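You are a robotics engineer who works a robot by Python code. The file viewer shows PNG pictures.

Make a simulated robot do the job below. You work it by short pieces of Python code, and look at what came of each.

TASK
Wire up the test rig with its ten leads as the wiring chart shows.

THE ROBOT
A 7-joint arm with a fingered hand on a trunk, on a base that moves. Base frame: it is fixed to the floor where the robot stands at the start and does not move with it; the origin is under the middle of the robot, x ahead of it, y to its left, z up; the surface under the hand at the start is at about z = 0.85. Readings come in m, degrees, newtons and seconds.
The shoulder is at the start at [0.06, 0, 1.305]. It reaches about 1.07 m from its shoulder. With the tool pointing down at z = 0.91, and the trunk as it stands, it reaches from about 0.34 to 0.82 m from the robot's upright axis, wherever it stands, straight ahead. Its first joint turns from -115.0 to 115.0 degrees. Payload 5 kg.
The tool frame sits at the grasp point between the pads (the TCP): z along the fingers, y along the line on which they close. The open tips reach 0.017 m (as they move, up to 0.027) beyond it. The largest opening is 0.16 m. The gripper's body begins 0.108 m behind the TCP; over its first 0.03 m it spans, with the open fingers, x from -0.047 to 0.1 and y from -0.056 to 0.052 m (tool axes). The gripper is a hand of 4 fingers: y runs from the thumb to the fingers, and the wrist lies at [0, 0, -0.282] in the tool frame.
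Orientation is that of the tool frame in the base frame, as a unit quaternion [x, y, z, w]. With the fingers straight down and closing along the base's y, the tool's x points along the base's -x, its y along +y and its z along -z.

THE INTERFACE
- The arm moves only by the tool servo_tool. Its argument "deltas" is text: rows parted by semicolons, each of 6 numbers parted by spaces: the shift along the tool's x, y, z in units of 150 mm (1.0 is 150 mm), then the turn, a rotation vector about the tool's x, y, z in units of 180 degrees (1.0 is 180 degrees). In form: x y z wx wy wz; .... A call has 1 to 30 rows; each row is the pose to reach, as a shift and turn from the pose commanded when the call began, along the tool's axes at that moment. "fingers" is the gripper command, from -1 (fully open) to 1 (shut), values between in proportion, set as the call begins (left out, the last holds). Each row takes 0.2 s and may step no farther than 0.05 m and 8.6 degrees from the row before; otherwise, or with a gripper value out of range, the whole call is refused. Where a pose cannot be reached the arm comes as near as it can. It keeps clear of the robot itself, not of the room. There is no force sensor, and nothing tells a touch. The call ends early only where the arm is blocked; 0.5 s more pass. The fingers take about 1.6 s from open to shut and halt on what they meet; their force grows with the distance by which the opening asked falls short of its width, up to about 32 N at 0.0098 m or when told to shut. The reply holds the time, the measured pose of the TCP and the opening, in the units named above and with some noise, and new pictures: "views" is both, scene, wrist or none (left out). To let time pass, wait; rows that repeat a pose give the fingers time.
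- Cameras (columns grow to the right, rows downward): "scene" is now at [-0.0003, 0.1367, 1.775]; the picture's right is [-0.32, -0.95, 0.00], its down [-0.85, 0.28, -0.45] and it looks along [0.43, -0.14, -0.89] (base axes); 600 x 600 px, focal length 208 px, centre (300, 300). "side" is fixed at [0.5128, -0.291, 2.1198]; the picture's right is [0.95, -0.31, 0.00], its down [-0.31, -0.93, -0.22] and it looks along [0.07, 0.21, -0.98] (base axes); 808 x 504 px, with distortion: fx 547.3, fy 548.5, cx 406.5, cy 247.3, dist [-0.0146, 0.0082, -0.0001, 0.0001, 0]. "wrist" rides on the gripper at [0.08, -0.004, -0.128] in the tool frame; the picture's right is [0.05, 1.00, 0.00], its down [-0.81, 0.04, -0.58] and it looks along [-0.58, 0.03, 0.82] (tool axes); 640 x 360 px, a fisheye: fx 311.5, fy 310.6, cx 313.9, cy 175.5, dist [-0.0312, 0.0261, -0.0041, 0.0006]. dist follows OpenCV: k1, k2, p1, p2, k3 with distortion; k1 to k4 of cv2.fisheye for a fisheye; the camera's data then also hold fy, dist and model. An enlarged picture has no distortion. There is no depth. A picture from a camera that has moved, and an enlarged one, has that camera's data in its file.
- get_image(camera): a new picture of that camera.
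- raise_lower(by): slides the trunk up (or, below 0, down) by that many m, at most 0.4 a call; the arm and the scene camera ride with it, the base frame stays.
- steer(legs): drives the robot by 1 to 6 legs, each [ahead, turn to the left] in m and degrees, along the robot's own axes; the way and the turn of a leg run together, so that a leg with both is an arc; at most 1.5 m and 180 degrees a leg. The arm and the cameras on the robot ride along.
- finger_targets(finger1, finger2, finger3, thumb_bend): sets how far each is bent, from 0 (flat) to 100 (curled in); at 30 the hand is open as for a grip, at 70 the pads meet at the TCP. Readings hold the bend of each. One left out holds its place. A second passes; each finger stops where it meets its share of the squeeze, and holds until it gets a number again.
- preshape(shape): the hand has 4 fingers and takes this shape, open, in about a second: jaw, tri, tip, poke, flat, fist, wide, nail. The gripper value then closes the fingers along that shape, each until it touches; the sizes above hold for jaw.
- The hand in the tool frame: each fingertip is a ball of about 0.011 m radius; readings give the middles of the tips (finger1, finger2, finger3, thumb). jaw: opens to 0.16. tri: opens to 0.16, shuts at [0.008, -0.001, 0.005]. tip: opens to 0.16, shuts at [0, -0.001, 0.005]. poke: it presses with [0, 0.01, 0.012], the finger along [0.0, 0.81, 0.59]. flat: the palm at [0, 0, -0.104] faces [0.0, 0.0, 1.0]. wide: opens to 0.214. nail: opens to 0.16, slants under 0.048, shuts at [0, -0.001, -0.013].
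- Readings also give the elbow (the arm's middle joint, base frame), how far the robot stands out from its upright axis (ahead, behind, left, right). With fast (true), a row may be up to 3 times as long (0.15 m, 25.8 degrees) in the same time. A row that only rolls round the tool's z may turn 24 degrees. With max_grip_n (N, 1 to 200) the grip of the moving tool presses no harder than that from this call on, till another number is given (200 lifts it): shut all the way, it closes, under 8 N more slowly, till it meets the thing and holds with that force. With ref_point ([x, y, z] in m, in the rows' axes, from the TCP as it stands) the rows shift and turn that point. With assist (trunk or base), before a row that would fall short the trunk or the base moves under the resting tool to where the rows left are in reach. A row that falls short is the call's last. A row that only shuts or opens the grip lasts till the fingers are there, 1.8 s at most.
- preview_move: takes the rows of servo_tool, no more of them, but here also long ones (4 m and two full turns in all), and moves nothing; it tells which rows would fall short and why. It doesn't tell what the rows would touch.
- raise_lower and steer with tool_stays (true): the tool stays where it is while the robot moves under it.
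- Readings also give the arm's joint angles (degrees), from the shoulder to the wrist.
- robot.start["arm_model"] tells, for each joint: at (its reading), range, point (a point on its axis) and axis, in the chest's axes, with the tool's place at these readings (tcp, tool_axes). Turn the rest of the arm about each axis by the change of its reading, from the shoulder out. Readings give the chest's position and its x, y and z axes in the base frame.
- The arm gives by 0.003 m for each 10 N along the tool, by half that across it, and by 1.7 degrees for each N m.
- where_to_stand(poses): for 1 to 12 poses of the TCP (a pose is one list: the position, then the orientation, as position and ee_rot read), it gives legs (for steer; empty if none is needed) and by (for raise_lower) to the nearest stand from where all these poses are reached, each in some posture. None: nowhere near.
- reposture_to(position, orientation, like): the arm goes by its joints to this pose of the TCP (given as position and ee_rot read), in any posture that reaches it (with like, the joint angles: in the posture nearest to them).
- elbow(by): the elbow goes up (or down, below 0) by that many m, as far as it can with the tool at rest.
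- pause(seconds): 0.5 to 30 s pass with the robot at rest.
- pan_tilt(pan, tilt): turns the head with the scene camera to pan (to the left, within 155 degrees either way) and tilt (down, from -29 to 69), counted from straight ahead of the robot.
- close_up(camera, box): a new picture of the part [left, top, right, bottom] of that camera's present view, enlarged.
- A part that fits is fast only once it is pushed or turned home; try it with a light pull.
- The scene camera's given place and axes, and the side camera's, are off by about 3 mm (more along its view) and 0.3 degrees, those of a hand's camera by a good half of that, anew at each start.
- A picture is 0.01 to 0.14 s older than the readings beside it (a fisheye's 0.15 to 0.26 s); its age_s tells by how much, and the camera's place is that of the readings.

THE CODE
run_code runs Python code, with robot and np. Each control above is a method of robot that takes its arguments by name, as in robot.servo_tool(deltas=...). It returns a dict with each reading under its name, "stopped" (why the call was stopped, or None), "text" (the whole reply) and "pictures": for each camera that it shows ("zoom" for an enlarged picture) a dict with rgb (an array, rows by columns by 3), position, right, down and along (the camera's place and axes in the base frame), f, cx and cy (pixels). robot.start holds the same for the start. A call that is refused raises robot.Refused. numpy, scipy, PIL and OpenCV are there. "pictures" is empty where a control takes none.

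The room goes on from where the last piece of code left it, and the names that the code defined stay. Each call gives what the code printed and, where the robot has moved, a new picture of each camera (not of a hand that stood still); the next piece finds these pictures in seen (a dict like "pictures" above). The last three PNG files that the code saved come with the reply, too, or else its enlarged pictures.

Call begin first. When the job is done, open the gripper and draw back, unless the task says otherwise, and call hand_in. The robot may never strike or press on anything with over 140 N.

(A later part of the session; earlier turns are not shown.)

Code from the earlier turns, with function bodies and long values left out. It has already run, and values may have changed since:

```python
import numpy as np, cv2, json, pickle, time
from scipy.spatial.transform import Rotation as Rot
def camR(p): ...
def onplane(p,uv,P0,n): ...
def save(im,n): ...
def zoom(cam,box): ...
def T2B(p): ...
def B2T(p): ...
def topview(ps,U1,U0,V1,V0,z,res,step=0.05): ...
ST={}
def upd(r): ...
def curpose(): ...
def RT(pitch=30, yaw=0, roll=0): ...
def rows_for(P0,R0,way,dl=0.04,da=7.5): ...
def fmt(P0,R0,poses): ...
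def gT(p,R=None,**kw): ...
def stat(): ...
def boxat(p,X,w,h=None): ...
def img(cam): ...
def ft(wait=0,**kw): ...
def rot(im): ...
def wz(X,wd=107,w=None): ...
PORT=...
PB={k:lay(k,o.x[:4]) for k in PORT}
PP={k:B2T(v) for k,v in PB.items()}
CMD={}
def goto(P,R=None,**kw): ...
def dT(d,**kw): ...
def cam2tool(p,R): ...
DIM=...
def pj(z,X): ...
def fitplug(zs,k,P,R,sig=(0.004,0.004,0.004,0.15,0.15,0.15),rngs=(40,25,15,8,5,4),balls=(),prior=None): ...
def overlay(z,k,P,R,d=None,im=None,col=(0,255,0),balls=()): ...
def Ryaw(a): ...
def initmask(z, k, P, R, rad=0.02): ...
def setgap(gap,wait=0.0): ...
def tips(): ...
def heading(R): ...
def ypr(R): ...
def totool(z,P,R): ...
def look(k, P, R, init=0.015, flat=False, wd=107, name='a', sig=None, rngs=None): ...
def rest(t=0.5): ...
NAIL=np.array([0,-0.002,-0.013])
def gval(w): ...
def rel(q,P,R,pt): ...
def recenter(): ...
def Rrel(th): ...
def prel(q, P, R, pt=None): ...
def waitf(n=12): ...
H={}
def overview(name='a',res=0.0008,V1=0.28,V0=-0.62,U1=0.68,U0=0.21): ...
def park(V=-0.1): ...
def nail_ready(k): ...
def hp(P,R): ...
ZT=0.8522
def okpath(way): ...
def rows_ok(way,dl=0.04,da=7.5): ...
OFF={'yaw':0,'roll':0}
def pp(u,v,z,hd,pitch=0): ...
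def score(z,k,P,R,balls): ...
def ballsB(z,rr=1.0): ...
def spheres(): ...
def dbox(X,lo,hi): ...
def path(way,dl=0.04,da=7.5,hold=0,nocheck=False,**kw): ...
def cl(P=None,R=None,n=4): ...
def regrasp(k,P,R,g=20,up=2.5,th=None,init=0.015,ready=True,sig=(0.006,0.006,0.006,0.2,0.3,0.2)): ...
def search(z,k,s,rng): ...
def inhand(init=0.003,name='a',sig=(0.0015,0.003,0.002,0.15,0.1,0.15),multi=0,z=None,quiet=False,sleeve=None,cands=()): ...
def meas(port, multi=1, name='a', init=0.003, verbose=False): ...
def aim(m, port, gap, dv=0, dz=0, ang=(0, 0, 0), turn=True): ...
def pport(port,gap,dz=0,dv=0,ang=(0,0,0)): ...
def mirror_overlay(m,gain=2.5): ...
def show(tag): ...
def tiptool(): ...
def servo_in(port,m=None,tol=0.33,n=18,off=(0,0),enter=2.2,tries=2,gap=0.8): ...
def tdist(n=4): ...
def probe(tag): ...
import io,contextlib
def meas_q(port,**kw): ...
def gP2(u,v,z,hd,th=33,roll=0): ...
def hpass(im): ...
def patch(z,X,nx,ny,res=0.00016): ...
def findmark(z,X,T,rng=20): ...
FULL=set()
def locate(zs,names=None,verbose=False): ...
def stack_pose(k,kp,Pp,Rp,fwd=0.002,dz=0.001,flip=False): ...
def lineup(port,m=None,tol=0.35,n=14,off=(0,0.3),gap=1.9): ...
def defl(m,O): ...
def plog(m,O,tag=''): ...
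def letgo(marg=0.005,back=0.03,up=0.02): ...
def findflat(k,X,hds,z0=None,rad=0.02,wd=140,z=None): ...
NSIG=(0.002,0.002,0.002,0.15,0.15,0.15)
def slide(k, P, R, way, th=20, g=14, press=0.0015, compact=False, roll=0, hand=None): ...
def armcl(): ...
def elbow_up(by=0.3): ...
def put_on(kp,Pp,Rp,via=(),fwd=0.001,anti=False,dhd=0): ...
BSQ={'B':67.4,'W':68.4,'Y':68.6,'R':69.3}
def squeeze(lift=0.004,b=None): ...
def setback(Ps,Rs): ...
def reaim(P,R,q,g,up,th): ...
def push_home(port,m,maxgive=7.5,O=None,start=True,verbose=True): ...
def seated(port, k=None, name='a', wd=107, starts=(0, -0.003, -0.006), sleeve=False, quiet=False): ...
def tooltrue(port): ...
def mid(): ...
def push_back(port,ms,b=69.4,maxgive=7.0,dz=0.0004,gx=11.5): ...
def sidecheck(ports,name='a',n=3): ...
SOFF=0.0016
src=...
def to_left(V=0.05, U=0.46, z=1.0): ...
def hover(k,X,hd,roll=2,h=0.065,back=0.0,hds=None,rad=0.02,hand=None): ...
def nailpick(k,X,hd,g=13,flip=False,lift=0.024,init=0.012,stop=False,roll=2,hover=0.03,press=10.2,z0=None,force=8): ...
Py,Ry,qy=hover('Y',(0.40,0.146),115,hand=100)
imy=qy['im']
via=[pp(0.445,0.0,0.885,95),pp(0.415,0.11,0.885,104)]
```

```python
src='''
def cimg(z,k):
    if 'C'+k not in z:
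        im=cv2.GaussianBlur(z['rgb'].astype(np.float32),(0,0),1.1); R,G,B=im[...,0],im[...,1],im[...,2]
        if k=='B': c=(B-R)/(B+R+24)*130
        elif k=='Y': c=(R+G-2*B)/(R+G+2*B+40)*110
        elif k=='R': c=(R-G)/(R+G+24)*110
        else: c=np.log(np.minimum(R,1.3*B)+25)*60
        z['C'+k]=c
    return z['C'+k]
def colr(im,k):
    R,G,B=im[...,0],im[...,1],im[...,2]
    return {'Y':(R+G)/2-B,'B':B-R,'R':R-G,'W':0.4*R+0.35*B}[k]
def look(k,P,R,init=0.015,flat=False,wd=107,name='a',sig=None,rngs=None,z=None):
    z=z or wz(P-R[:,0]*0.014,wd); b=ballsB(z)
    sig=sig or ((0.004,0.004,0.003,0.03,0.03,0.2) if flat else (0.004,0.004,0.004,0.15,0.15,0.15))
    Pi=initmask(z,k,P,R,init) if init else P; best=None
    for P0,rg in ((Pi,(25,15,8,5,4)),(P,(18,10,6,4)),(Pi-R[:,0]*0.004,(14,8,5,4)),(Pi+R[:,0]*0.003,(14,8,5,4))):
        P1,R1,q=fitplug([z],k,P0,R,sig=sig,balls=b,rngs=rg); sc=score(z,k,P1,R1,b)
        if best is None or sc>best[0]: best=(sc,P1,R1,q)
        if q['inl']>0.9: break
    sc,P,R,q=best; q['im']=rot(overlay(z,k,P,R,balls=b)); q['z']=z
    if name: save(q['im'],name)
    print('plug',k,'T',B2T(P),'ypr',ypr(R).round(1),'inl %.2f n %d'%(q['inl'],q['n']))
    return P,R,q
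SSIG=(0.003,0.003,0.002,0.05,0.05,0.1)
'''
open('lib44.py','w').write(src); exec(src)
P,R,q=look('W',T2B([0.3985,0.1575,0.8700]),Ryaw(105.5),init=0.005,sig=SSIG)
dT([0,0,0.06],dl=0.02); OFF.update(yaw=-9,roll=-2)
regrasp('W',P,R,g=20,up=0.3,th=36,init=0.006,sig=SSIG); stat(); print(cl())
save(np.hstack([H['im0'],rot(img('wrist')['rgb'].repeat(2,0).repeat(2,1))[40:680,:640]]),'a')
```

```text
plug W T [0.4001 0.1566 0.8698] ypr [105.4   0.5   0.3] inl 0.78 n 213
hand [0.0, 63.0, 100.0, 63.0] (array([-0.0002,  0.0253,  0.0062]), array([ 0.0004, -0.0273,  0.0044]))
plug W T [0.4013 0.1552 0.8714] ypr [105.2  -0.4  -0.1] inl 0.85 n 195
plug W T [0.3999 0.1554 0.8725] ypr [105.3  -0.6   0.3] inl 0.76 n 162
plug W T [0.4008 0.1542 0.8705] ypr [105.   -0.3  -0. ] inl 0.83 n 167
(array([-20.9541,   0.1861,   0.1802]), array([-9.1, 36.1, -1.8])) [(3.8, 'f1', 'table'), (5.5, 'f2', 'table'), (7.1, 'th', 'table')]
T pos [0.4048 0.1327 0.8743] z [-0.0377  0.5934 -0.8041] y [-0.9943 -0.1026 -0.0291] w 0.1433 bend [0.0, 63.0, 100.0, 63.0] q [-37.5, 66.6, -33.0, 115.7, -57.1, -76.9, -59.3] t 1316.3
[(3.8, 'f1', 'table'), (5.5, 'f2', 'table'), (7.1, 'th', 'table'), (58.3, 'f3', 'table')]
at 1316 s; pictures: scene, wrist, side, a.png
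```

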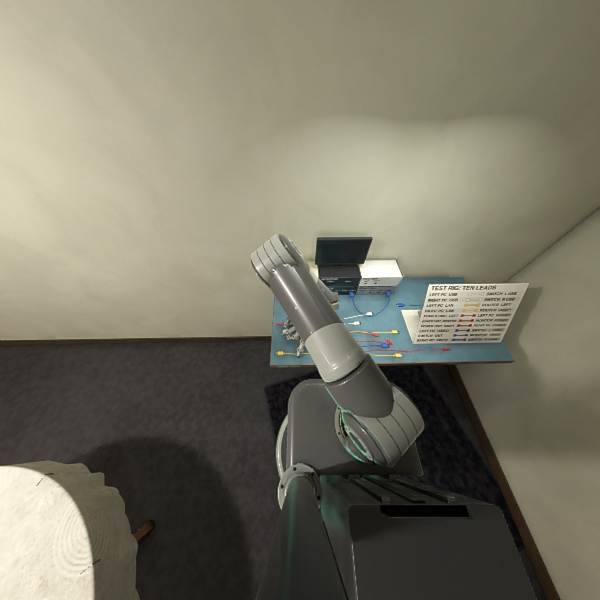

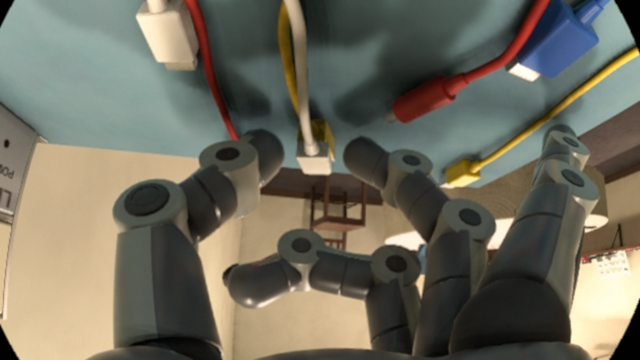

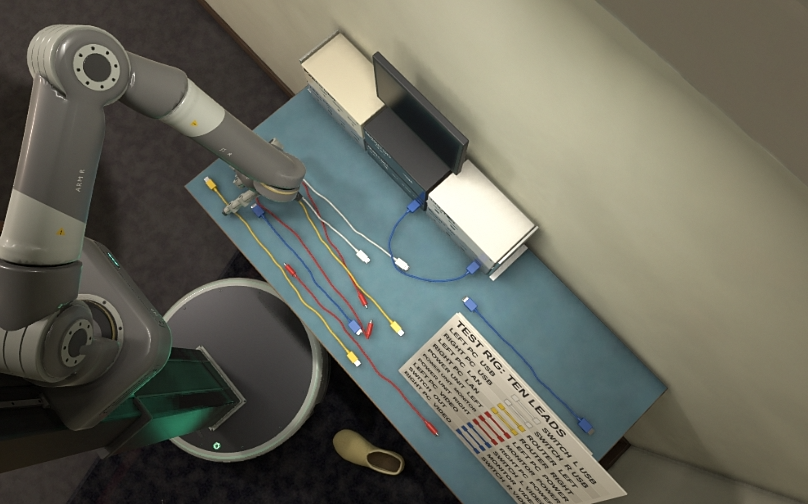

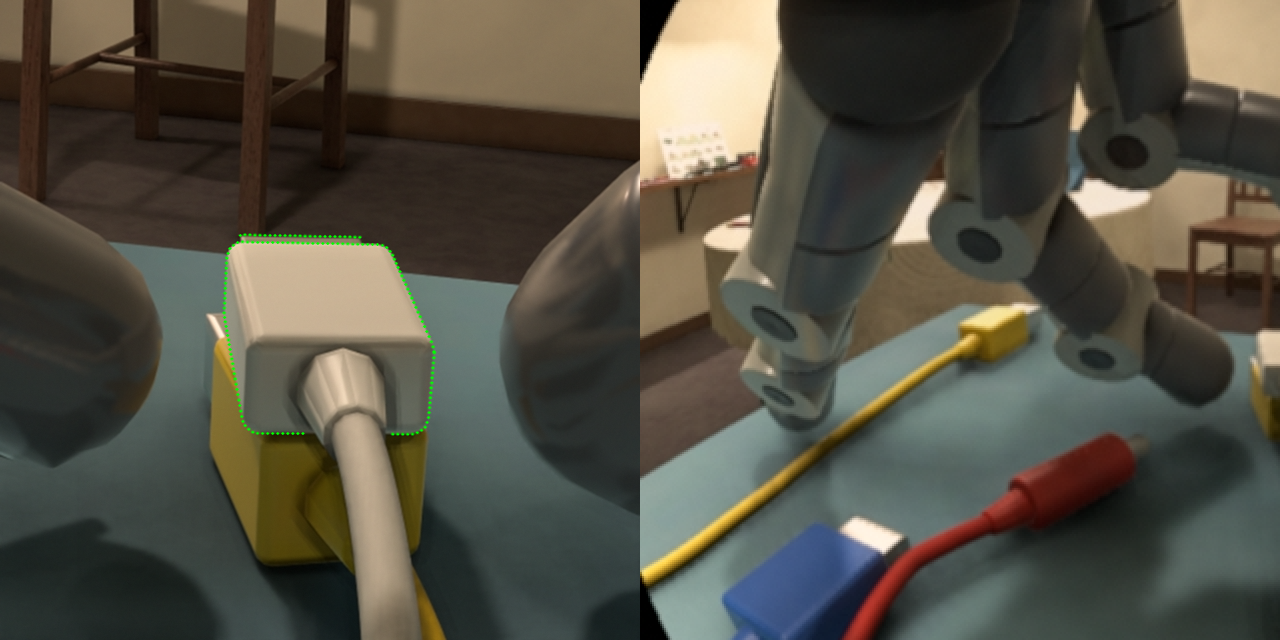

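```python
src='''
BL={'B':66.6,'W':67.5,'Y':67.7,'R':68.5}
def squeeze(lift=0.005,b=None,two=False):
    k=H['k']; W=DIM[k]['W']/1000; b=b or BSQ[k]
    upd(robot.servo_tool(deltas='0 0 0 0 0 0',max_grip_n=200))
    setgap(W+0.003); b1=BL[k] if two else b; ft(0.5,finger2=b1,thumb_bend=b1); d0=tdist(1)
    dT([0,0,lift],hold=1)
    if two: ft(0.5,finger2=b,thumb_bend=b)
    d=tdist(2); print('squeeze',d0[0],d,'pressed in %.1f'%(W*1000+22-d[0]),ST['bend'])
    q=inhand(init=0.004,multi=2); save(np.hstack([H['im0'],q['im']]),'a')
'''
open('lib45.py','w').write(src); exec(src)
goto(CMD['P']+Ryaw(105)[:,0]*0.0014+[0,0,0.0004],hold=1); rest(); P,R,q=look('W',P,R,init=0.004); print(prel(q,P,R)); H['pt'],H['rt']=totool(q['z'],P,R)
squeeze(two=True)
```

```text
plug W T [0.3991 0.1555 0.8706] ypr [105.1  -2.5   0.2] inl 0.54 n 112
(array([-20.2093,   0.2568,   0.8648]), array([-9.1, 34. , -2.4]))
squeeze 35.7 [ 34.8  -0.4  17.3   8.   -0.2 -17.3   4.1] pressed in 3.2 [0.0, 66.0, 100.0, 68.0]
   in hand [-19.7  -3.3  -0.5] [-0.3 38.   4.3] inl 0.29 sc 54 sd [1.2 0.2 0.5 0.4 0.3 0.2] T [0.4006 0.1571 0.8746] [96.2  1.6 -6.1]
at 1324 s; pictures: scene, wrist, side, a.png
```

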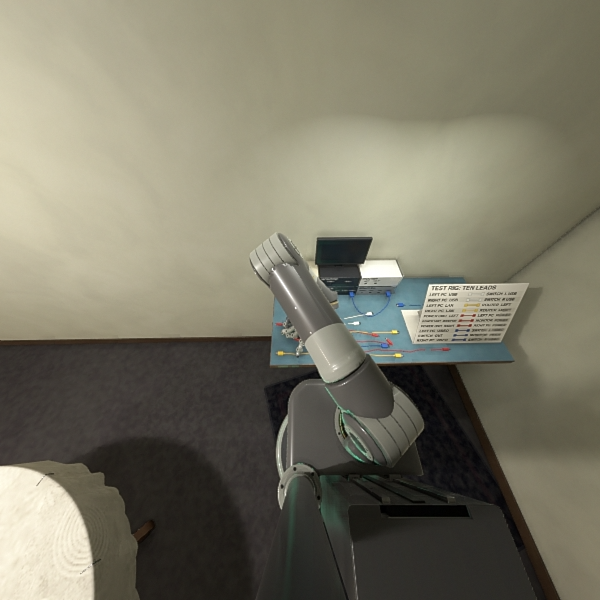

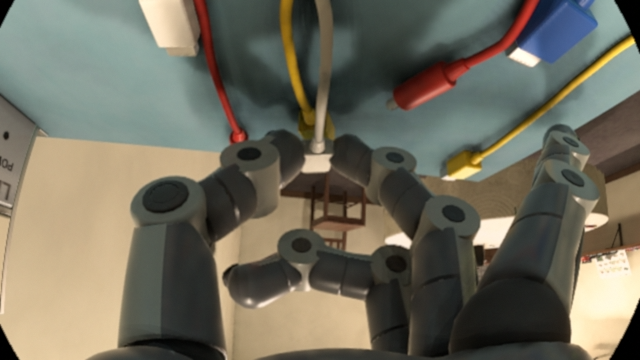

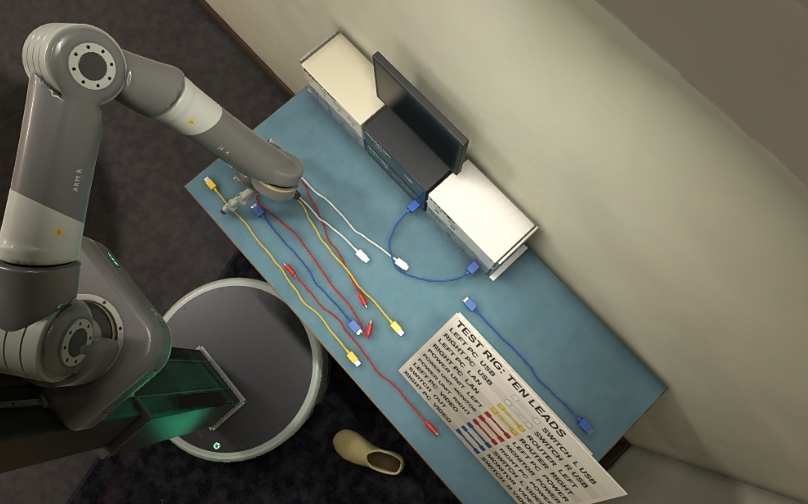

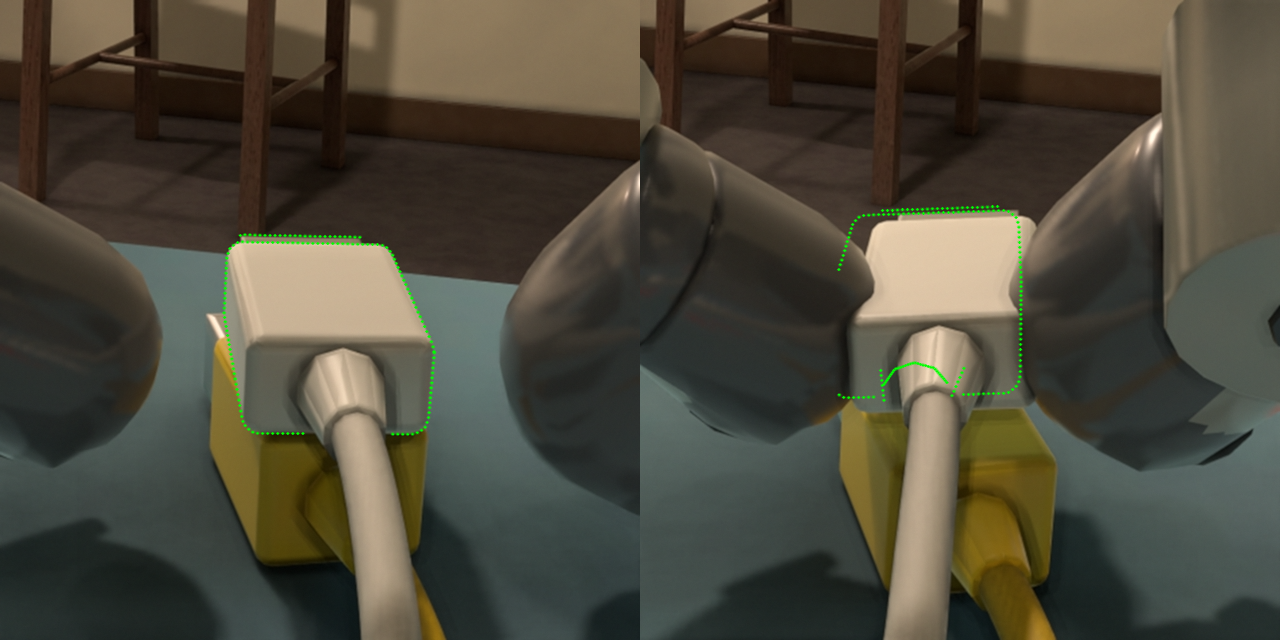

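```python
src='''
_inhand1=_inhand1 if '_inhand1' in globals() else inhand
def inhand(init=0.003,name='a',sig=(0.0015,0.003,0.002,0.15,0.1,0.15),multi=0,z=None,quiet=False,sleeve=None,cands=(),need=0.66):
    keep=H['pt'].copy(),H['rt'].copy(); k=H['k']
    q=_inhand1(init=init,name=None,sig=sig,multi=multi,z=z,quiet=True,sleeve=sleeve,cands=cands); z=q['z']
    if q['inl']<need:
        best=(q['sc'],dict(H)); rs=np.random.RandomState(3); piv=np.array([-DIM[k]['L']/1000,0,0])
        for i in range(14):
            p0,r0=keep if i<6 else (best[1]['pt'],best[1]['rt'])
            r=r0@Rot.from_euler('ZYX',rs.randn(3)*[4,2,3*(k!='R')],degrees=True).as_matrix(); p=p0+(r0-r)@piv*0.6+r0@(rs.randn(3)*[0.0012,0.0012,0.0009])
            H['pt'],H['rt']=p,r; q1=_inhand1(init=0,name=None,sig=tuple(np.array(sig)*1.5),multi=0,z=z,quiet=True,sleeve=sleeve)
            if q1['sc']>best[0]: best=(q1['sc'],dict(H))
            if best[1]['q']['inl']>0.78: break
        H.update(best[1]); q=H['q']
    if name: save(q['im'],name)
    if not quiet: P,R=H['P'],H['R']; print('   in hand',prel(q,P,R)[0].round(1),prel(q,P,R)[1],'inl %.2f sc %d'%(q['inl'],q['sc']),'T',B2T(P),ypr(R).round(1))
    return q
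'''
open('lib46.py','w').write(src); exec(src)
z=H['q']['z']; q=inhand(init=0.004,multi=1,z=z); q=inhand(init=0,multi=1,z=z)
save(cv2.resize(q['im'][170:460,170:460],None,fx=2.5,fy=2.5,interpolation=cv2.INTER_CUBIC),'a')
```

```text
in hand [-14.9  -1.   -1.4] [ 0.9 35.6  5.1] inl 0.54 sc 101 T [0.4035 0.1525 0.8766] [95.1 -0.9 -6.8]
   in hand [-18.9  -1.6   0.5] [ 0.3 36.   4.8] inl 0.80 sc 126 T [0.4026 0.1565 0.8745] [95.7 -0.5 -6.5]
at 1324 s; pictures: a.png
```

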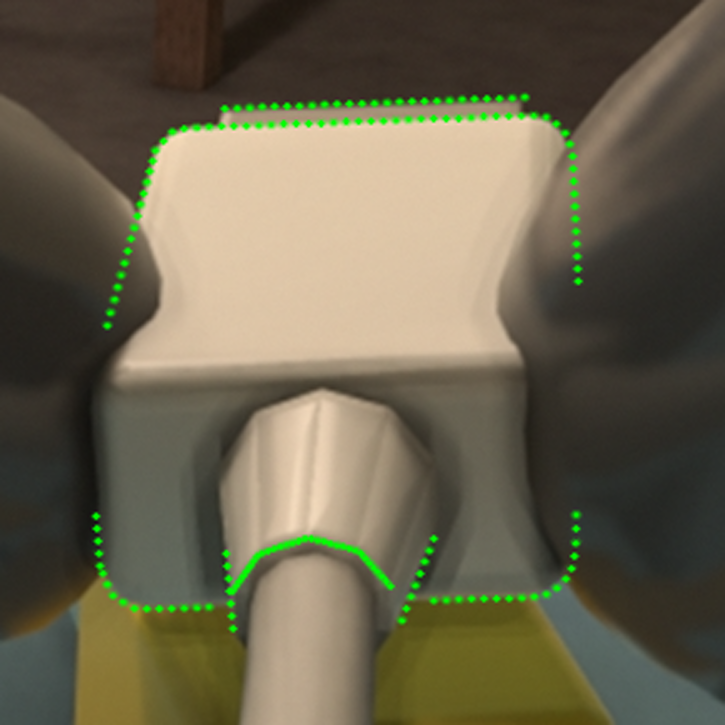

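```python
w=img('wrist'); Pt,Rt=cam2tool(w['position'],camR(w))
for nm,uv in (('thumb dip',(244,154)),('thumb pip',(160,195)),('f2 dip',(394,158)),('f2 pip',(454,214))):
    print(nm,[(Rt.T@(onplane(w,uv,Pt+Rt[:,0]*x,Rt[:,0])-Pt)*1000).round(1) for x in (0.010,0.013)])
print(tips())
z=zoom('wrist',[200,70,430,250]); im=z['rgb'].copy()
def circ(X,r,col):
    u=pj(z,(Pt+Rt@np.array(X))[None])[0]; d=(Pt+Rt@np.array(X)-z['position'])@z['along']; cv2.circle(im,(int(u[0]),int(u[1])),int(r/d*z['f']),col,1,cv2.LINE_AA)
a,b=tips(); circ(a,0.011,(0,255,0)); circ(b,0.011,(0,255,0))
for n,c,r in zip(*spheres()):
    if n in('f2','th'): circ(c,r,(255,0,255))
save(rot(im),'a')
```

```text
thumb dip [array([ 10. , -31.9, -14.6]), array([ 13. , -30.7, -19.4])]
thumb pip [array([ 10. , -59.5, -45.6]), array([ 13. , -57.2, -49.1])]
f2 dip [array([ 10. ,  34.7, -12.5]), array([ 13. ,  33. , -17.4])]
f2 pip [array([ 10. ,  50.7, -49.9]), array([ 13. ,  48.3, -53.3])]
(array([-0.0004,  0.0173,  0.008 ]), array([-0.0002, -0.0173,  0.0041]))
at 1324 s; pictures: a.png
```

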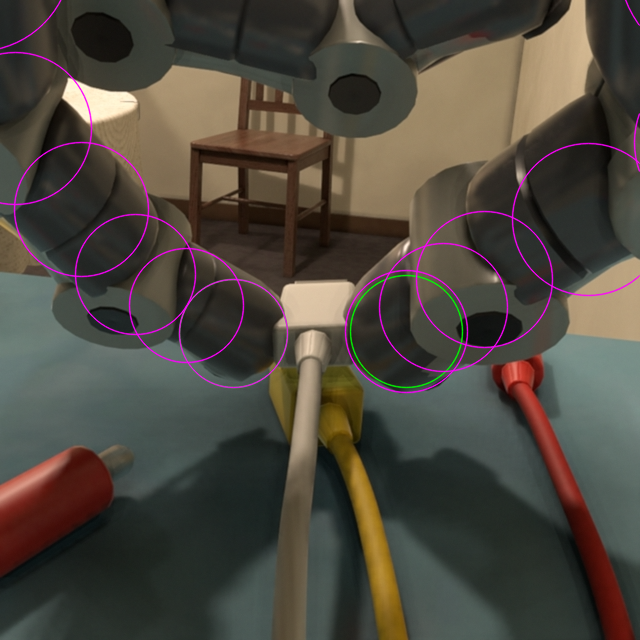

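```python
src='''
def nbclear(Pt,Rt,skip=None):
    f=np.array(ST['fingertips']); out=[]; t=np.linspace(0,1,9)[:,None]
    segs={'th':[f[3],f[3]+[0,-0.014,-0.021],np.array([0,-0.058,-0.048]),np.array([0,-0.035,-0.105])],'f2':[f[1],f[1]+[0,0.0167,-0.022],np.array([0,0.05,-0.051]),np.array([0,0.035,-0.103])],
          'f1':[f[0],f[0]+[0,-0.016,-0.019],np.array([0.03,0.075,-0.06])],'f3':[f[2],np.array([-0.03,-0.004,-0.037]),np.array([-0.03,0.036,-0.047]),np.array([-0.03,0.035,-0.103])]}
    for n,p in segs.items():
        X=B2T(Pt+np.vstack([a+(b-a)*t for a,b in zip(p[:-1],p[1:])])@Rt.T)
        for port in FULL:
            if port==skip: continue
            d=DIM[PORT[port][2]]; c=PP[port]+[0,0,0.0003]; L,W,Hh=d['L']/1000,d['W']/2000,d['H']/2000
            e=min(dbox(X,c-[L,W,Hh],c+[0,W,Hh]).min(),dbox(X,c-[L+0.009,0.003,0.003],c+[0,0.003,0.003]).min())-0.011
            out.append((round(e*1000,1),n,port))
    return sorted(out)[:3]
'''
open('lib47.py','w').write(src); exec(src)
pt='SW_RUSB'
for ANG in ((0,0,0),(-4,0,-3),(-6,3,-4),(-6,-3,-4)): print(ANG,[nbclear(*pport(pt,g,0.4,0.2,ANG))[0] for g in (1,-2.5)])
ANG=(-5,0,-3.5)
way=[pp(0.40,0.155,0.905,95),pp(0.45,0.08,0.94,60),pp(0.50,-0.03,0.94,20),pp(0.55,-0.14,0.92,0),pport(pt,22,6,ang=ANG)]
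print(okpath(way)); path(way,dl=0.025,da=5); rest(); recenter(); stat()
m=meas(pt,multi=1); goto(*aim(m,pt,9,ang=ANG),dl=0.008,hold=1); rest(); m=meas(pt,multi=1); print(nbclear(m['Pt'],m['Rt']))
```

```text
(0, 0, 0) [(np.float64(-1.7), 'th', 'SW_RVIDEO'), (np.float64(-4.0), 'th', 'SW_RVIDEO')]
(-4, 0, -3) [(np.float64(1.4), 'th', 'SW_RVIDEO'), (np.float64(-0.5), 'th', 'SW_RVIDEO')]
(-6, 3, -4) [(np.float64(3.0), 'th', 'SW_RVIDEO'), (np.float64(1.2), 'th', 'SW_RVIDEO')]
(-6, -3, -4) [(np.float64(3.0), 'th', 'SW_RVIDEO'), (np.float64(1.0), 'th', 'SW_RVIDEO')]
True
T pos [ 0.5746 -0.1688  0.8867] z [ 0.5892 -0.031  -0.8074] y [0.0835 0.9962 0.0227] w 0.1329 bend [0.0, 66.0, 100.0, 68.0] q [-20.9, 64.7, -33.4, 116.7, -19.6, -46.6, -26.4] t 1330.0
SW_RUSB tip [-21.9  -0.7   6.1] sh [-30.6   0.1   6. ] ypr [-5.6 -0.5 -3.6] | hand [-19.6  -1.7   0.7] [ 1.1 35.6  4.9] inl 0.75 n 24 e 3.0
SW_RUSB tip [-7.5  0.2 -0.5] sh [-16.2   0.9  -0.6] ypr [-5.1 -0.5 -3.7] | hand [-21.   -1.9   1.4] [ 1.  35.   4.9] inl 0.64 n 27 e 3.3
[(np.float64(7.9), 'th', 'SW_RVIDEO'), (np.float64(38.8), 'f2', 'SW_RVIDEO'), (np.float64(43.8), 'f3', 'SW_RVIDEO')]
at 1331 s; pictures: scene, wrist, side, a.png
```

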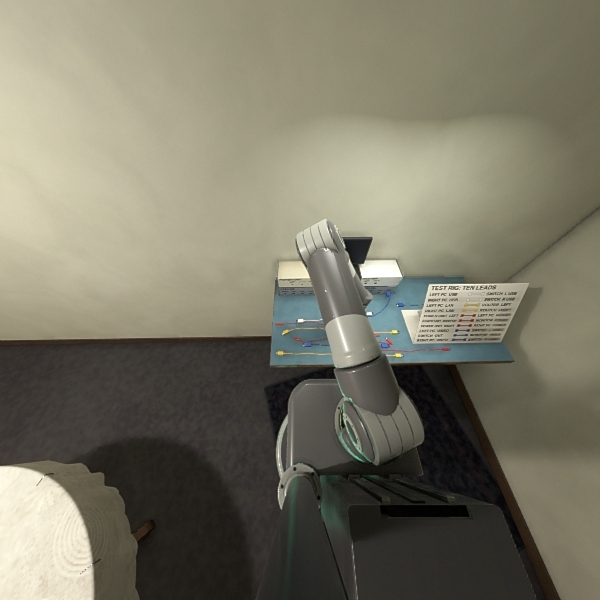

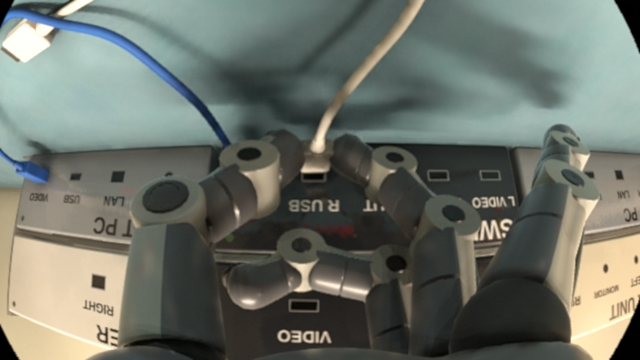

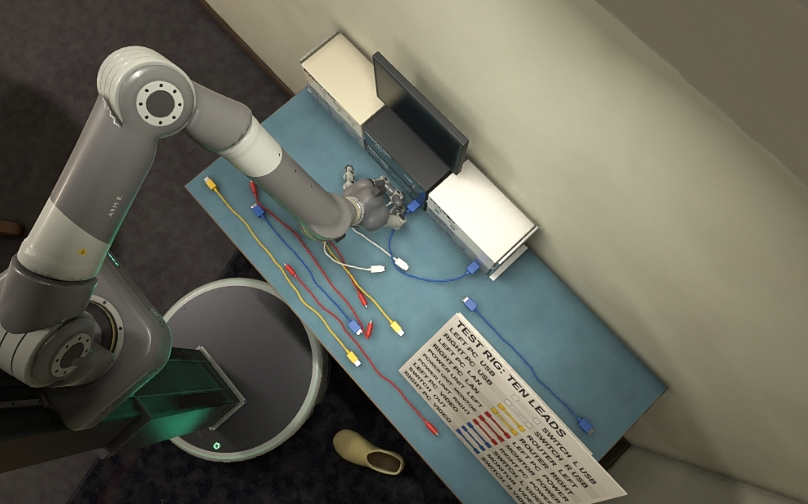

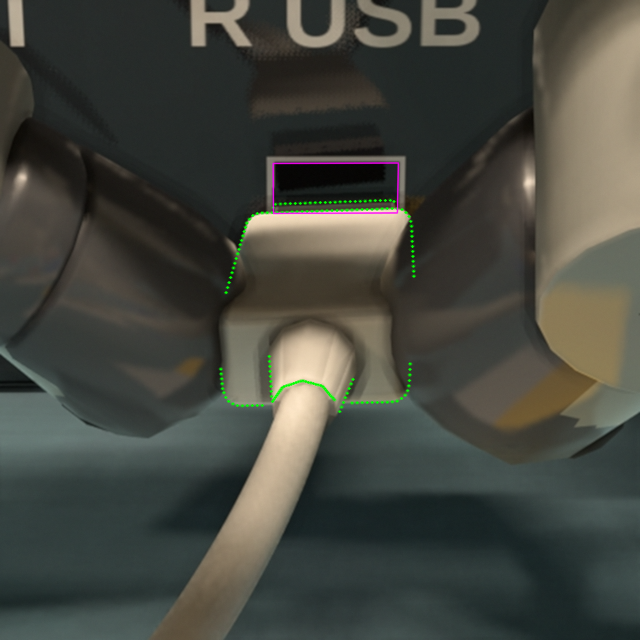

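```python
src='''
def enter(port,m,depth=3.6,maxgive=3.4,O=None,start=True):
    O=m['O'] if O is None else O; g0=m['rel'][0]; ims=[m['im']]; y0=m['ypr'].copy()
    for i in range(9):
        dT([((1.8-m['tip'][0])/1000 if (i==0 and start) else 0.0015),0,0],dl=0.01,hold=1,nocheck=True); rest(); m=meas_q(port,multi=0,init=0); plog(m,O,str([float(x[0]) for x in nbclear(m['Pt'],m['Rt'],port)[:1]]))
        d=defl(m,O)
        if m['tip'][0]>depth or d[0]<-maxgive or m['q']['inl']<0.45 or m['rel'][0]>g0+4 or np.abs(m['ypr']-y0)[:2].max()>6: break
    ims.append(m['im']); dT(d/1000*[0.85,0.7,0.7],hold=1,dl=0.002,nocheck=True); rest(); m=meas_q(port,multi=0,init=0); plog(m,O,'relaxed'); m['O']=O
    save(np.hstack(ims),'a'); return m
'''
open('lib48.py','w').write(src); exec(src)
ANG=(-6,0,-2.5)
goto(*aim(m,pt,5,dv=0.2,dz=0.4,ang=ANG),dl=0.006,hold=1); rest()
m=lineup(pt,off=(0.1,0.4),tol=0.45); m=enter(pt,m,3.2)
```

```text
lineup 5 [[-0.8, -0.4, 0.2], [-2.9, 0.1, 1.1], [-1.2, 0.1, 0.2]] [-6.  -0.1 -2.6]
[1.8] tip [0.5 0.4 0.5] ypr [-3.4  0.3  4.7] give [ 0.2  0.4 -0.8] hand [-19.9  -0.2   0.4  -1.5  35.5  -2.3] d 34.6 inl 0.66
[1.8] tip [1.1 0.3 0.3] ypr [-3.6 -0.   3.5] give [-0.9  0.7 -0.7] hand [-20.2   0.    0.8  -1.3  35.1  -1.2] d 34.6 inl 0.67
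[1.6] tip [2.2 1.5 0.8] ypr [ 2.4 -4.1  2.4] give [ 0.4  0.  -0.8] hand [-18.3   1.2   2.1  -7.4  31.3  -0.6] d 32.4 inl 0.48
relaxed tip [ 8.7  1.6 -1.1] ypr [ 2.6 -7.2  2.7] give [ 0.2  0.2 -0.5] hand [-24.3   1.8   6.   -7.7  28.3  -1.3] d 32.4 inl 0.51
at 1342 s; pictures: scene, wrist, side, a.png
```

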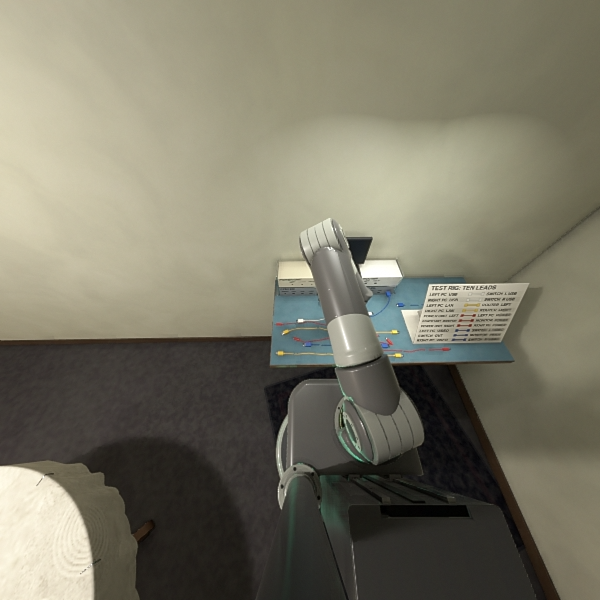

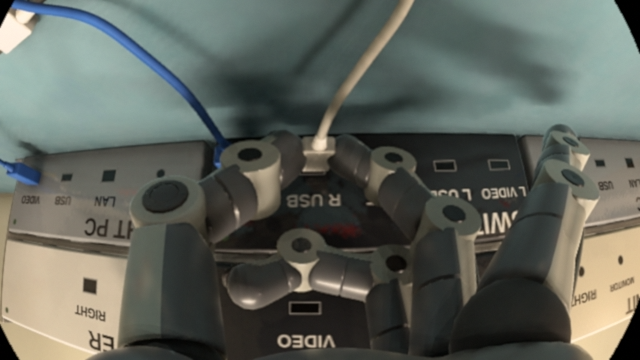

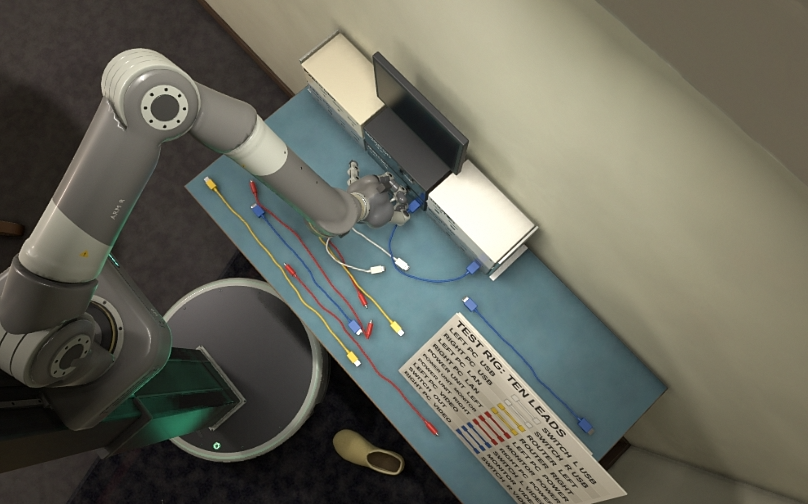

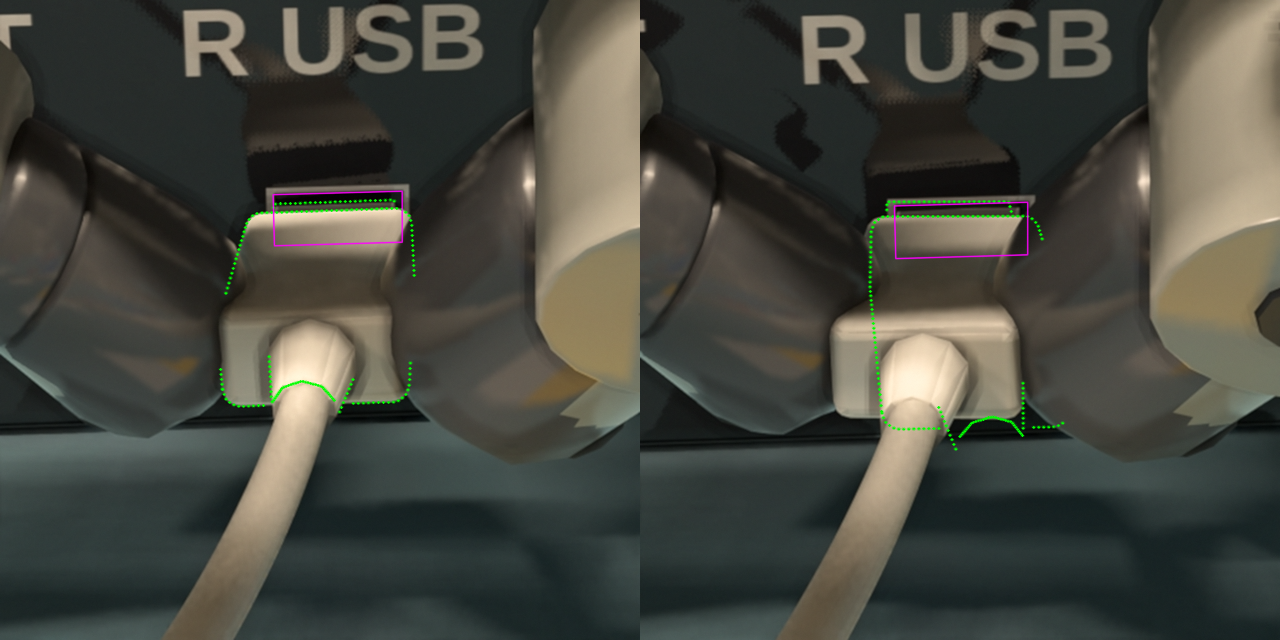

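```python
src='''
def refit(z=None,gs=(15,18,21),yaws=(-8,0,8),rolls=(0,6),ths=(35,),up=0.5,name='a'):
    k=H['k']; a,b=tips(); z=z or wz(curpose()[0],107); best=None; c=np.array([0,(a[1]+b[1])/2+0.0005,0.005])
    for g in gs:
      for y in yaws:
        for ro in rolls:
          for th in ths:
            r=(Rot.from_euler('ZX',[y,ro],degrees=True).as_matrix()@Rrel(th)).T; H['rt']=r; H['pt']=c+r@np.array([g,0,-up])/1000
            q=_inhand1(init=0,name=None,sig=(0.002,0.003,0.002,0.15,0.1,0.15),multi=0,z=z,quiet=True)
            if best is None or q['sc']>best[0]: best=(q['sc'],dict(H))
    H.update(best[1]); return inhand(init=0,multi=1,z=z,name=name,need=0)
'''
open('lib49.py','w').write(src); exec(src)
q=refit(); print(tips(),ST['bend']); m=meas(pt,multi=0,init=0)
save(cv2.resize(m['im'][130:460,150:480],None,fx=2.5,fy=2.5,interpolation=cv2.INTER_CUBIC),'a')
```

```text
in hand [-17.5  -2.    0.8] [ 2.9 33.9  3.7] inl 0.69 sc 110 T [ 0.6213 -0.1694  0.8762] [-7.8 -1.3 -1.3]
(array([-0.0004,  0.016 ,  0.007 ]), array([ 0.0002, -0.0162,  0.0034])) [0.0, 67.0, 100.0, 68.0]
SW_RUSB tip [ 1.6 -0.   0.4] sh [-7.   1.2  0.2] ypr [-7.8 -1.2 -1.3] | hand [-17.6  -2.    0.9] [ 2.9 33.9  3.7] inl 0.71 n 28 e 3.8
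at 1342 s; pictures: a.png
```

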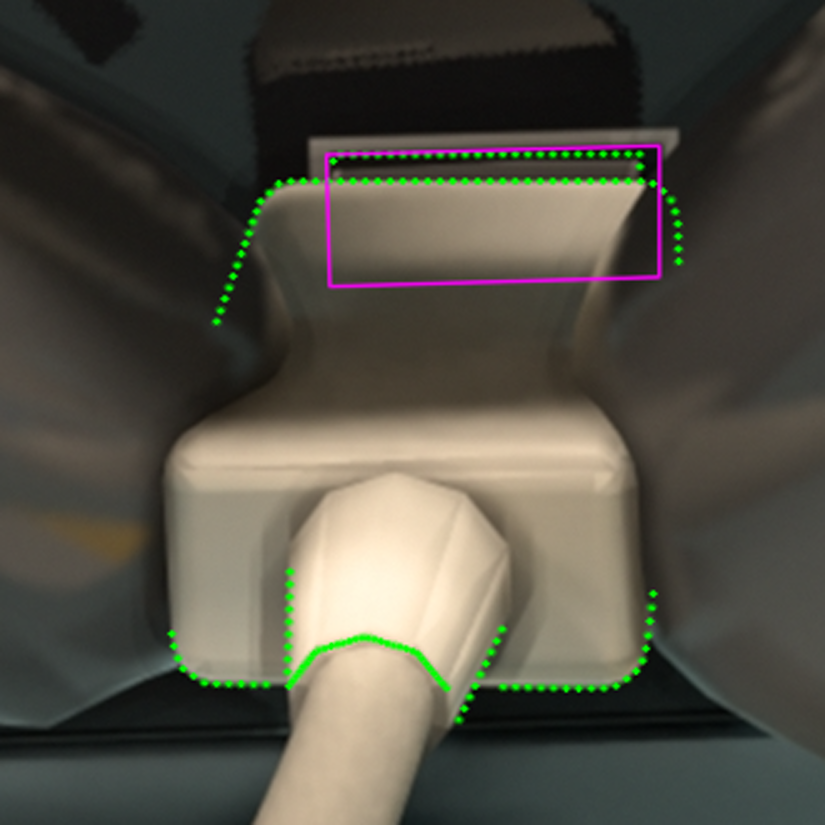

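```python
src='''
def meas_r(port):
    # tracking fit with a wide search if it looks poor
    m=meas_q(port,multi=0,init=0)
    if m['q']['inl']<0.6:
        with contextlib.redirect_stdout(io.StringIO()): refit(z=m['zs'][0],name=None)
        m=meas_q(port,multi=0,init=0)
    return m
'''
open('lib50.py','w').write(src); exec(src)
O=B2T(m['Pt']+m['Rt']@tiptool()-CMD['P']-CMD['R']@tiptool()); ims=[]
for i in range(4):
    dT([0.0013,-0.0004 if i<2 else 0,0],hold=1,nocheck=True); rest(); m=meas_r(pt); plog(m,O,str(nbclear(m['Pt'],m['Rt'],pt)[0][0])); ims.append(m['im'][100:500,120:520])
    if m['tip'][0]>3.3 or defl(m,O)[0]<-3.4 or m['rel'][0]>-14.5: break
save(np.hstack(ims),'a')
```

```text
1.3 tip [1.4 0.  0.5] ypr [-8.1 -1.3 -1.4] give [-0.8  0.5 -0.3] hand [-16.9  -2.    0.6   3.1  33.8   3.8] d 32.4 inl 0.75
1.0 tip [ 1.8 -0.1  0.4] ypr [-8.3 -1.6 -1.5] give [-1.7  0.9 -0.4] hand [-16.9  -2.    0.7   3.4  33.5   4. ] d 32.4 inl 0.76
1.1 tip [ 1.9 -0.2  0.6] ypr [-8.5 -1.8 -1.6] give [-2.4  0.8 -0.6] hand [-16.5  -2.    0.5   3.5  33.2   4.1] d 32.0 inl 0.86
0.1 tip [ 2.3 -0.3  0.6] ypr [-9.1  1.5  0.8] give [-0.8  2.9  0.5] hand [-14.3   0.4   0.1   4.3  36.5   1.4] d 32.5 inl 0.81
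at 1347 s; pictures: scene, wrist, side, a.png
```

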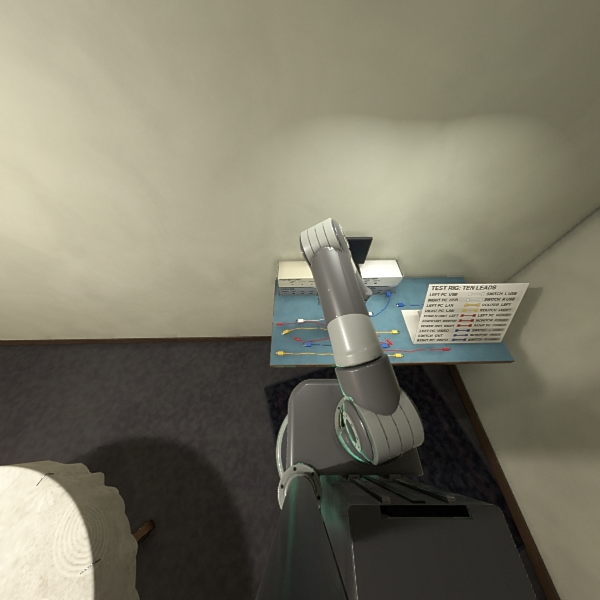

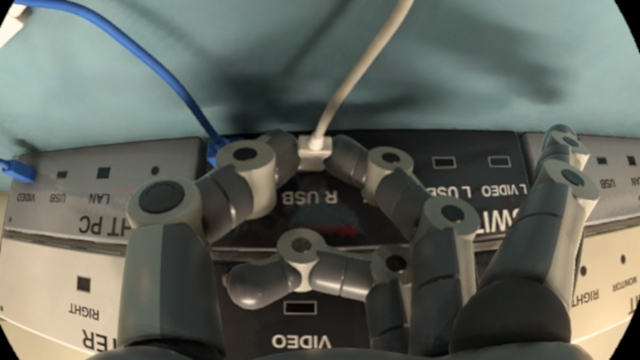

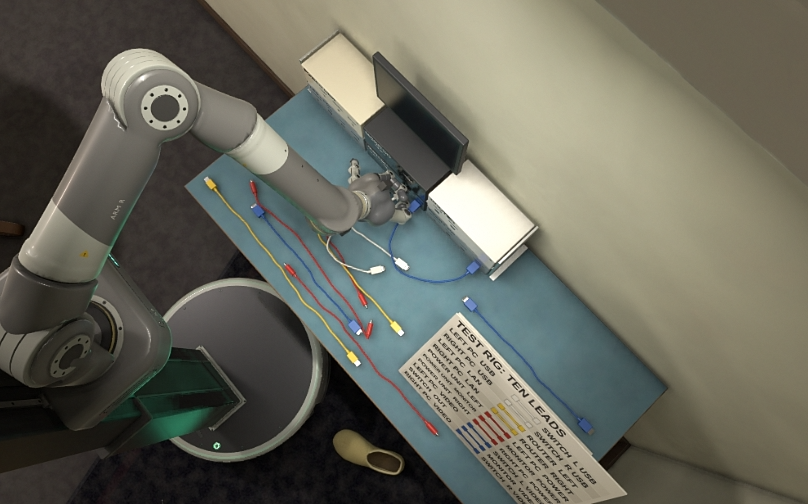

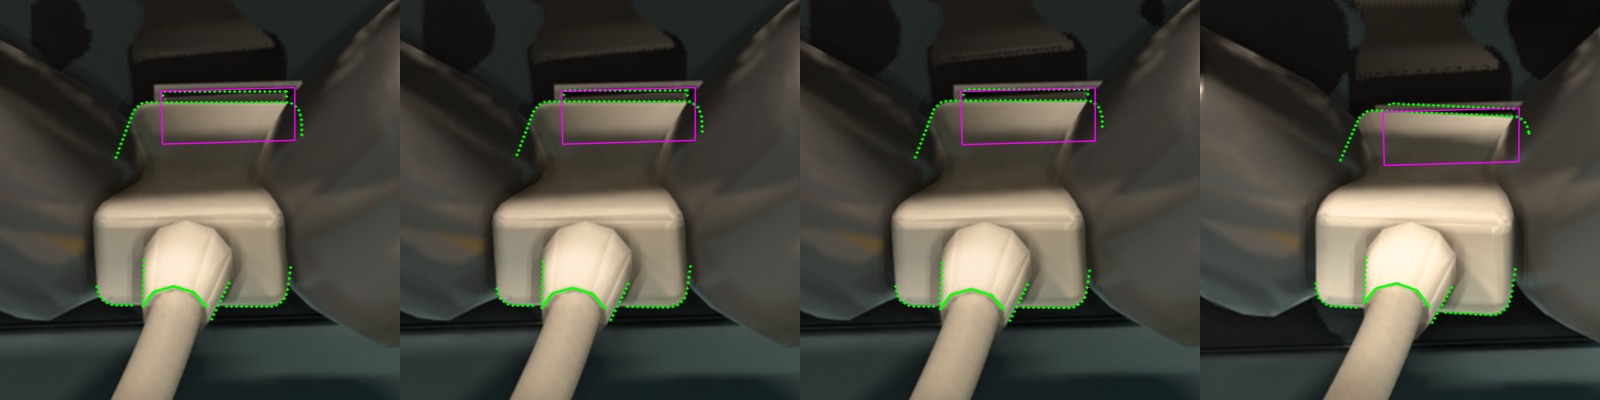

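```python
dT([-0.001,0.0028,0],hold=1,nocheck=True); goto(CMD['P']-m['R'][:,0]*0.008,dl=0.002,nocheck=True); dT([-0.015,0.003,0.005],dl=0.008); rest(); recenter()
q=inhand(init=0.003,multi=1)
way=[pp(0.55,-0.12,0.92,0),pp(0.50,-0.03,0.93,25),pp(0.45,0.07,0.92,70),pp(0.41,0.12,0.905,100)]
print(okpath(way)); path(way,dl=0.025,da=5); rest(); recenter(); q=inhand(init=0.003,multi=1); im0=q['im']; stat()
Py,Ry,qy=findflat('Y',(0.402,0.145),[113],rad=0.012); save(np.hstack([im0,qy['im']]),'a')
```

```text
in hand [-15.5  -2.5   1. ] [ 7.6 35.1  4.4] inl 0.78 sc 111 T [ 0.602  -0.1631  0.8825] [-12.5  -0.3  -2. ]
True
   in hand [-14.2  -1.9  -0.1] [ 7.7 33.8  4.9] inl 0.50 sc 87 T [0.4121 0.1177 0.9074] [99.9 -1.7 -0.2]
T pos [0.4152 0.1017 0.9099] z [-0.2375  0.5324 -0.8125] y [-0.9502 -0.3009  0.0806] w 0.1319 bend [0.0, 66.0, 100.0, 69.0] q [-35.3, 65.0, -37.2, 106.9, -75.5, -83.4, -48.2] t 1356.5
found Y [0.3993 0.1553 0.8592] [112.1  -0.3  -0.4] inl 0.90
at 1356 s; pictures: scene, wrist, side, a.png
```

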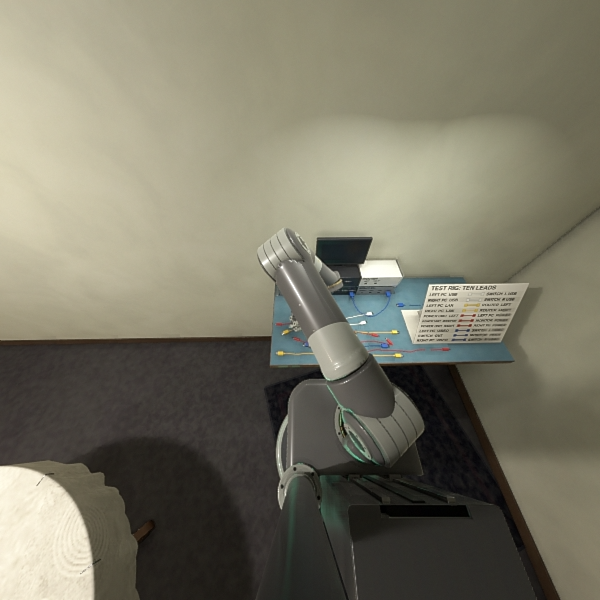

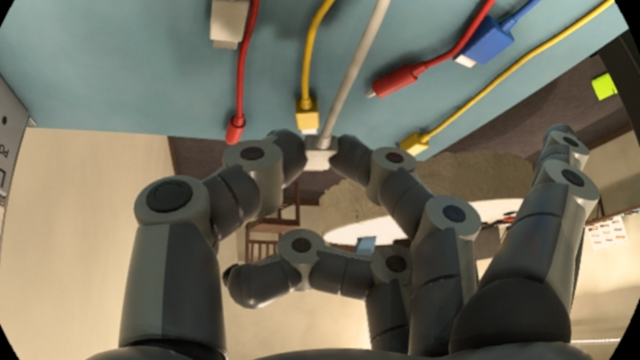

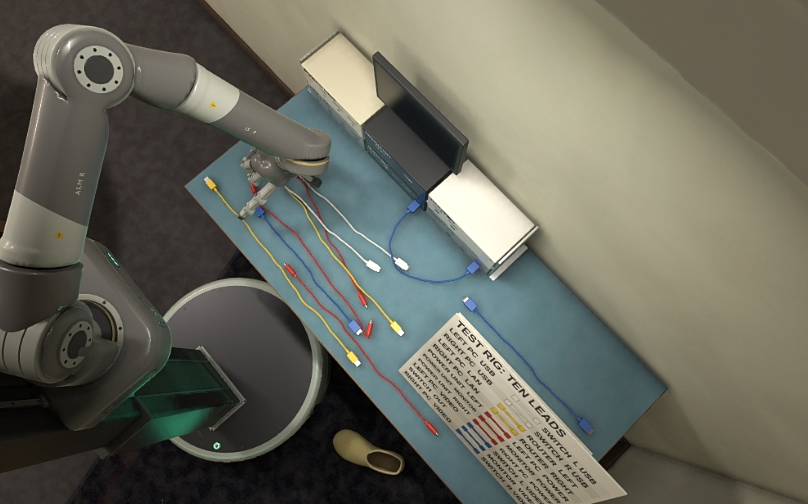

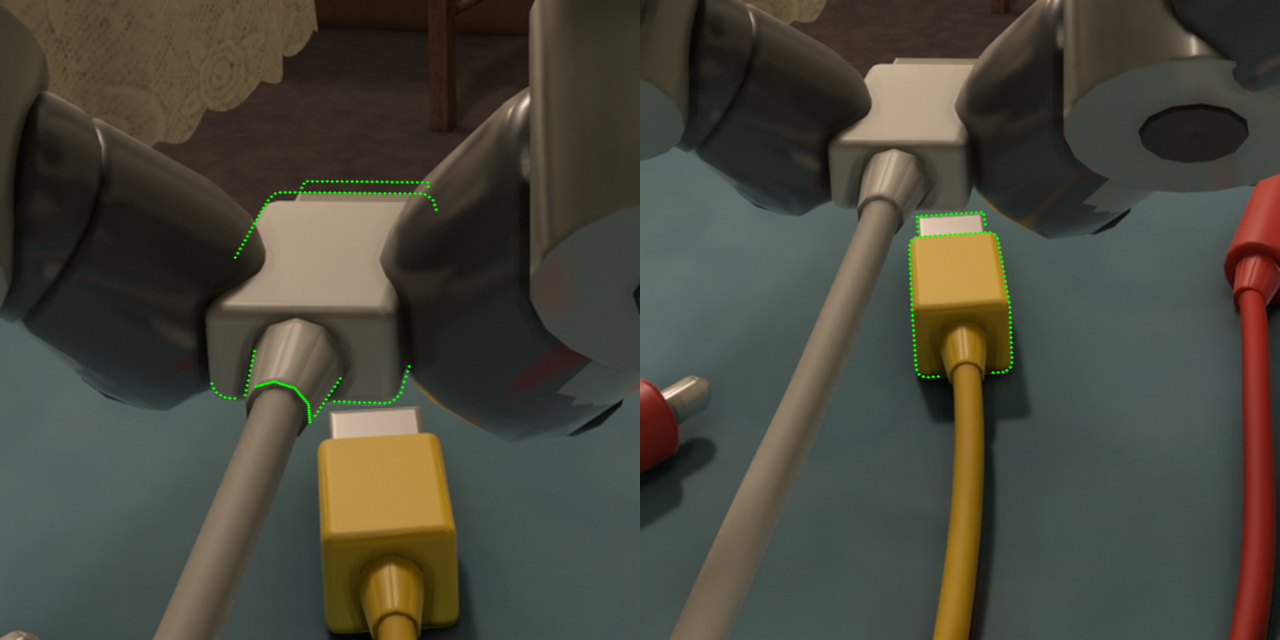

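```python
q=refit(gs=(14,16,18),yaws=(8,),rolls=(5,),ths=(33,36,39),up=1.0); im0=q['im']
Ps,Rs=stack_pose('W','Y',Py,Ry,fwd=-0.001); Rs=Ryaw(108); print(B2T(Ps))
path([hp(Ps+[0,0,0.012],Rs)],dl=0.012,da=4); rest(); recenter(); path([hp(Ps+[0,0,0.0003],Rs)],dl=0.005,hold=1); rest(); q=inhand(init=0,multi=1); im1=q['im']
setgap(0.027,0.5); waitf(); P,R,q=look('W',Ps,Rs,init=0.004,sig=SSIG); save(np.hstack([im0,im1,q['im']]),'a'); print(prel(q,P,R))
```

```text
in hand [-15.4  -2.4  -0.3] [ 9.3 36.5  5.3] inl 0.26 sc 44 T [0.4117 0.1189 0.9069] [98.5  1.  -1. ]
[0.3993 0.1553 0.8705]
   in hand [-10.6  -1.2  -1.8] [ 7.5 35.6  5.5] inl 0.61 sc 101 T [0.4025 0.1485 0.873 ] [109.8  -0.5  -0.3]
plug W T [0.4024 0.1544 0.8715] ypr [103.7  -2.2  -0.8] inl 0.57 n 121
(array([-16.1977,  -0.956 ,  -0.078 ]), array([13.5, 34.2,  6.4]))
at 1362 s; pictures: scene, wrist, side, a.png
```

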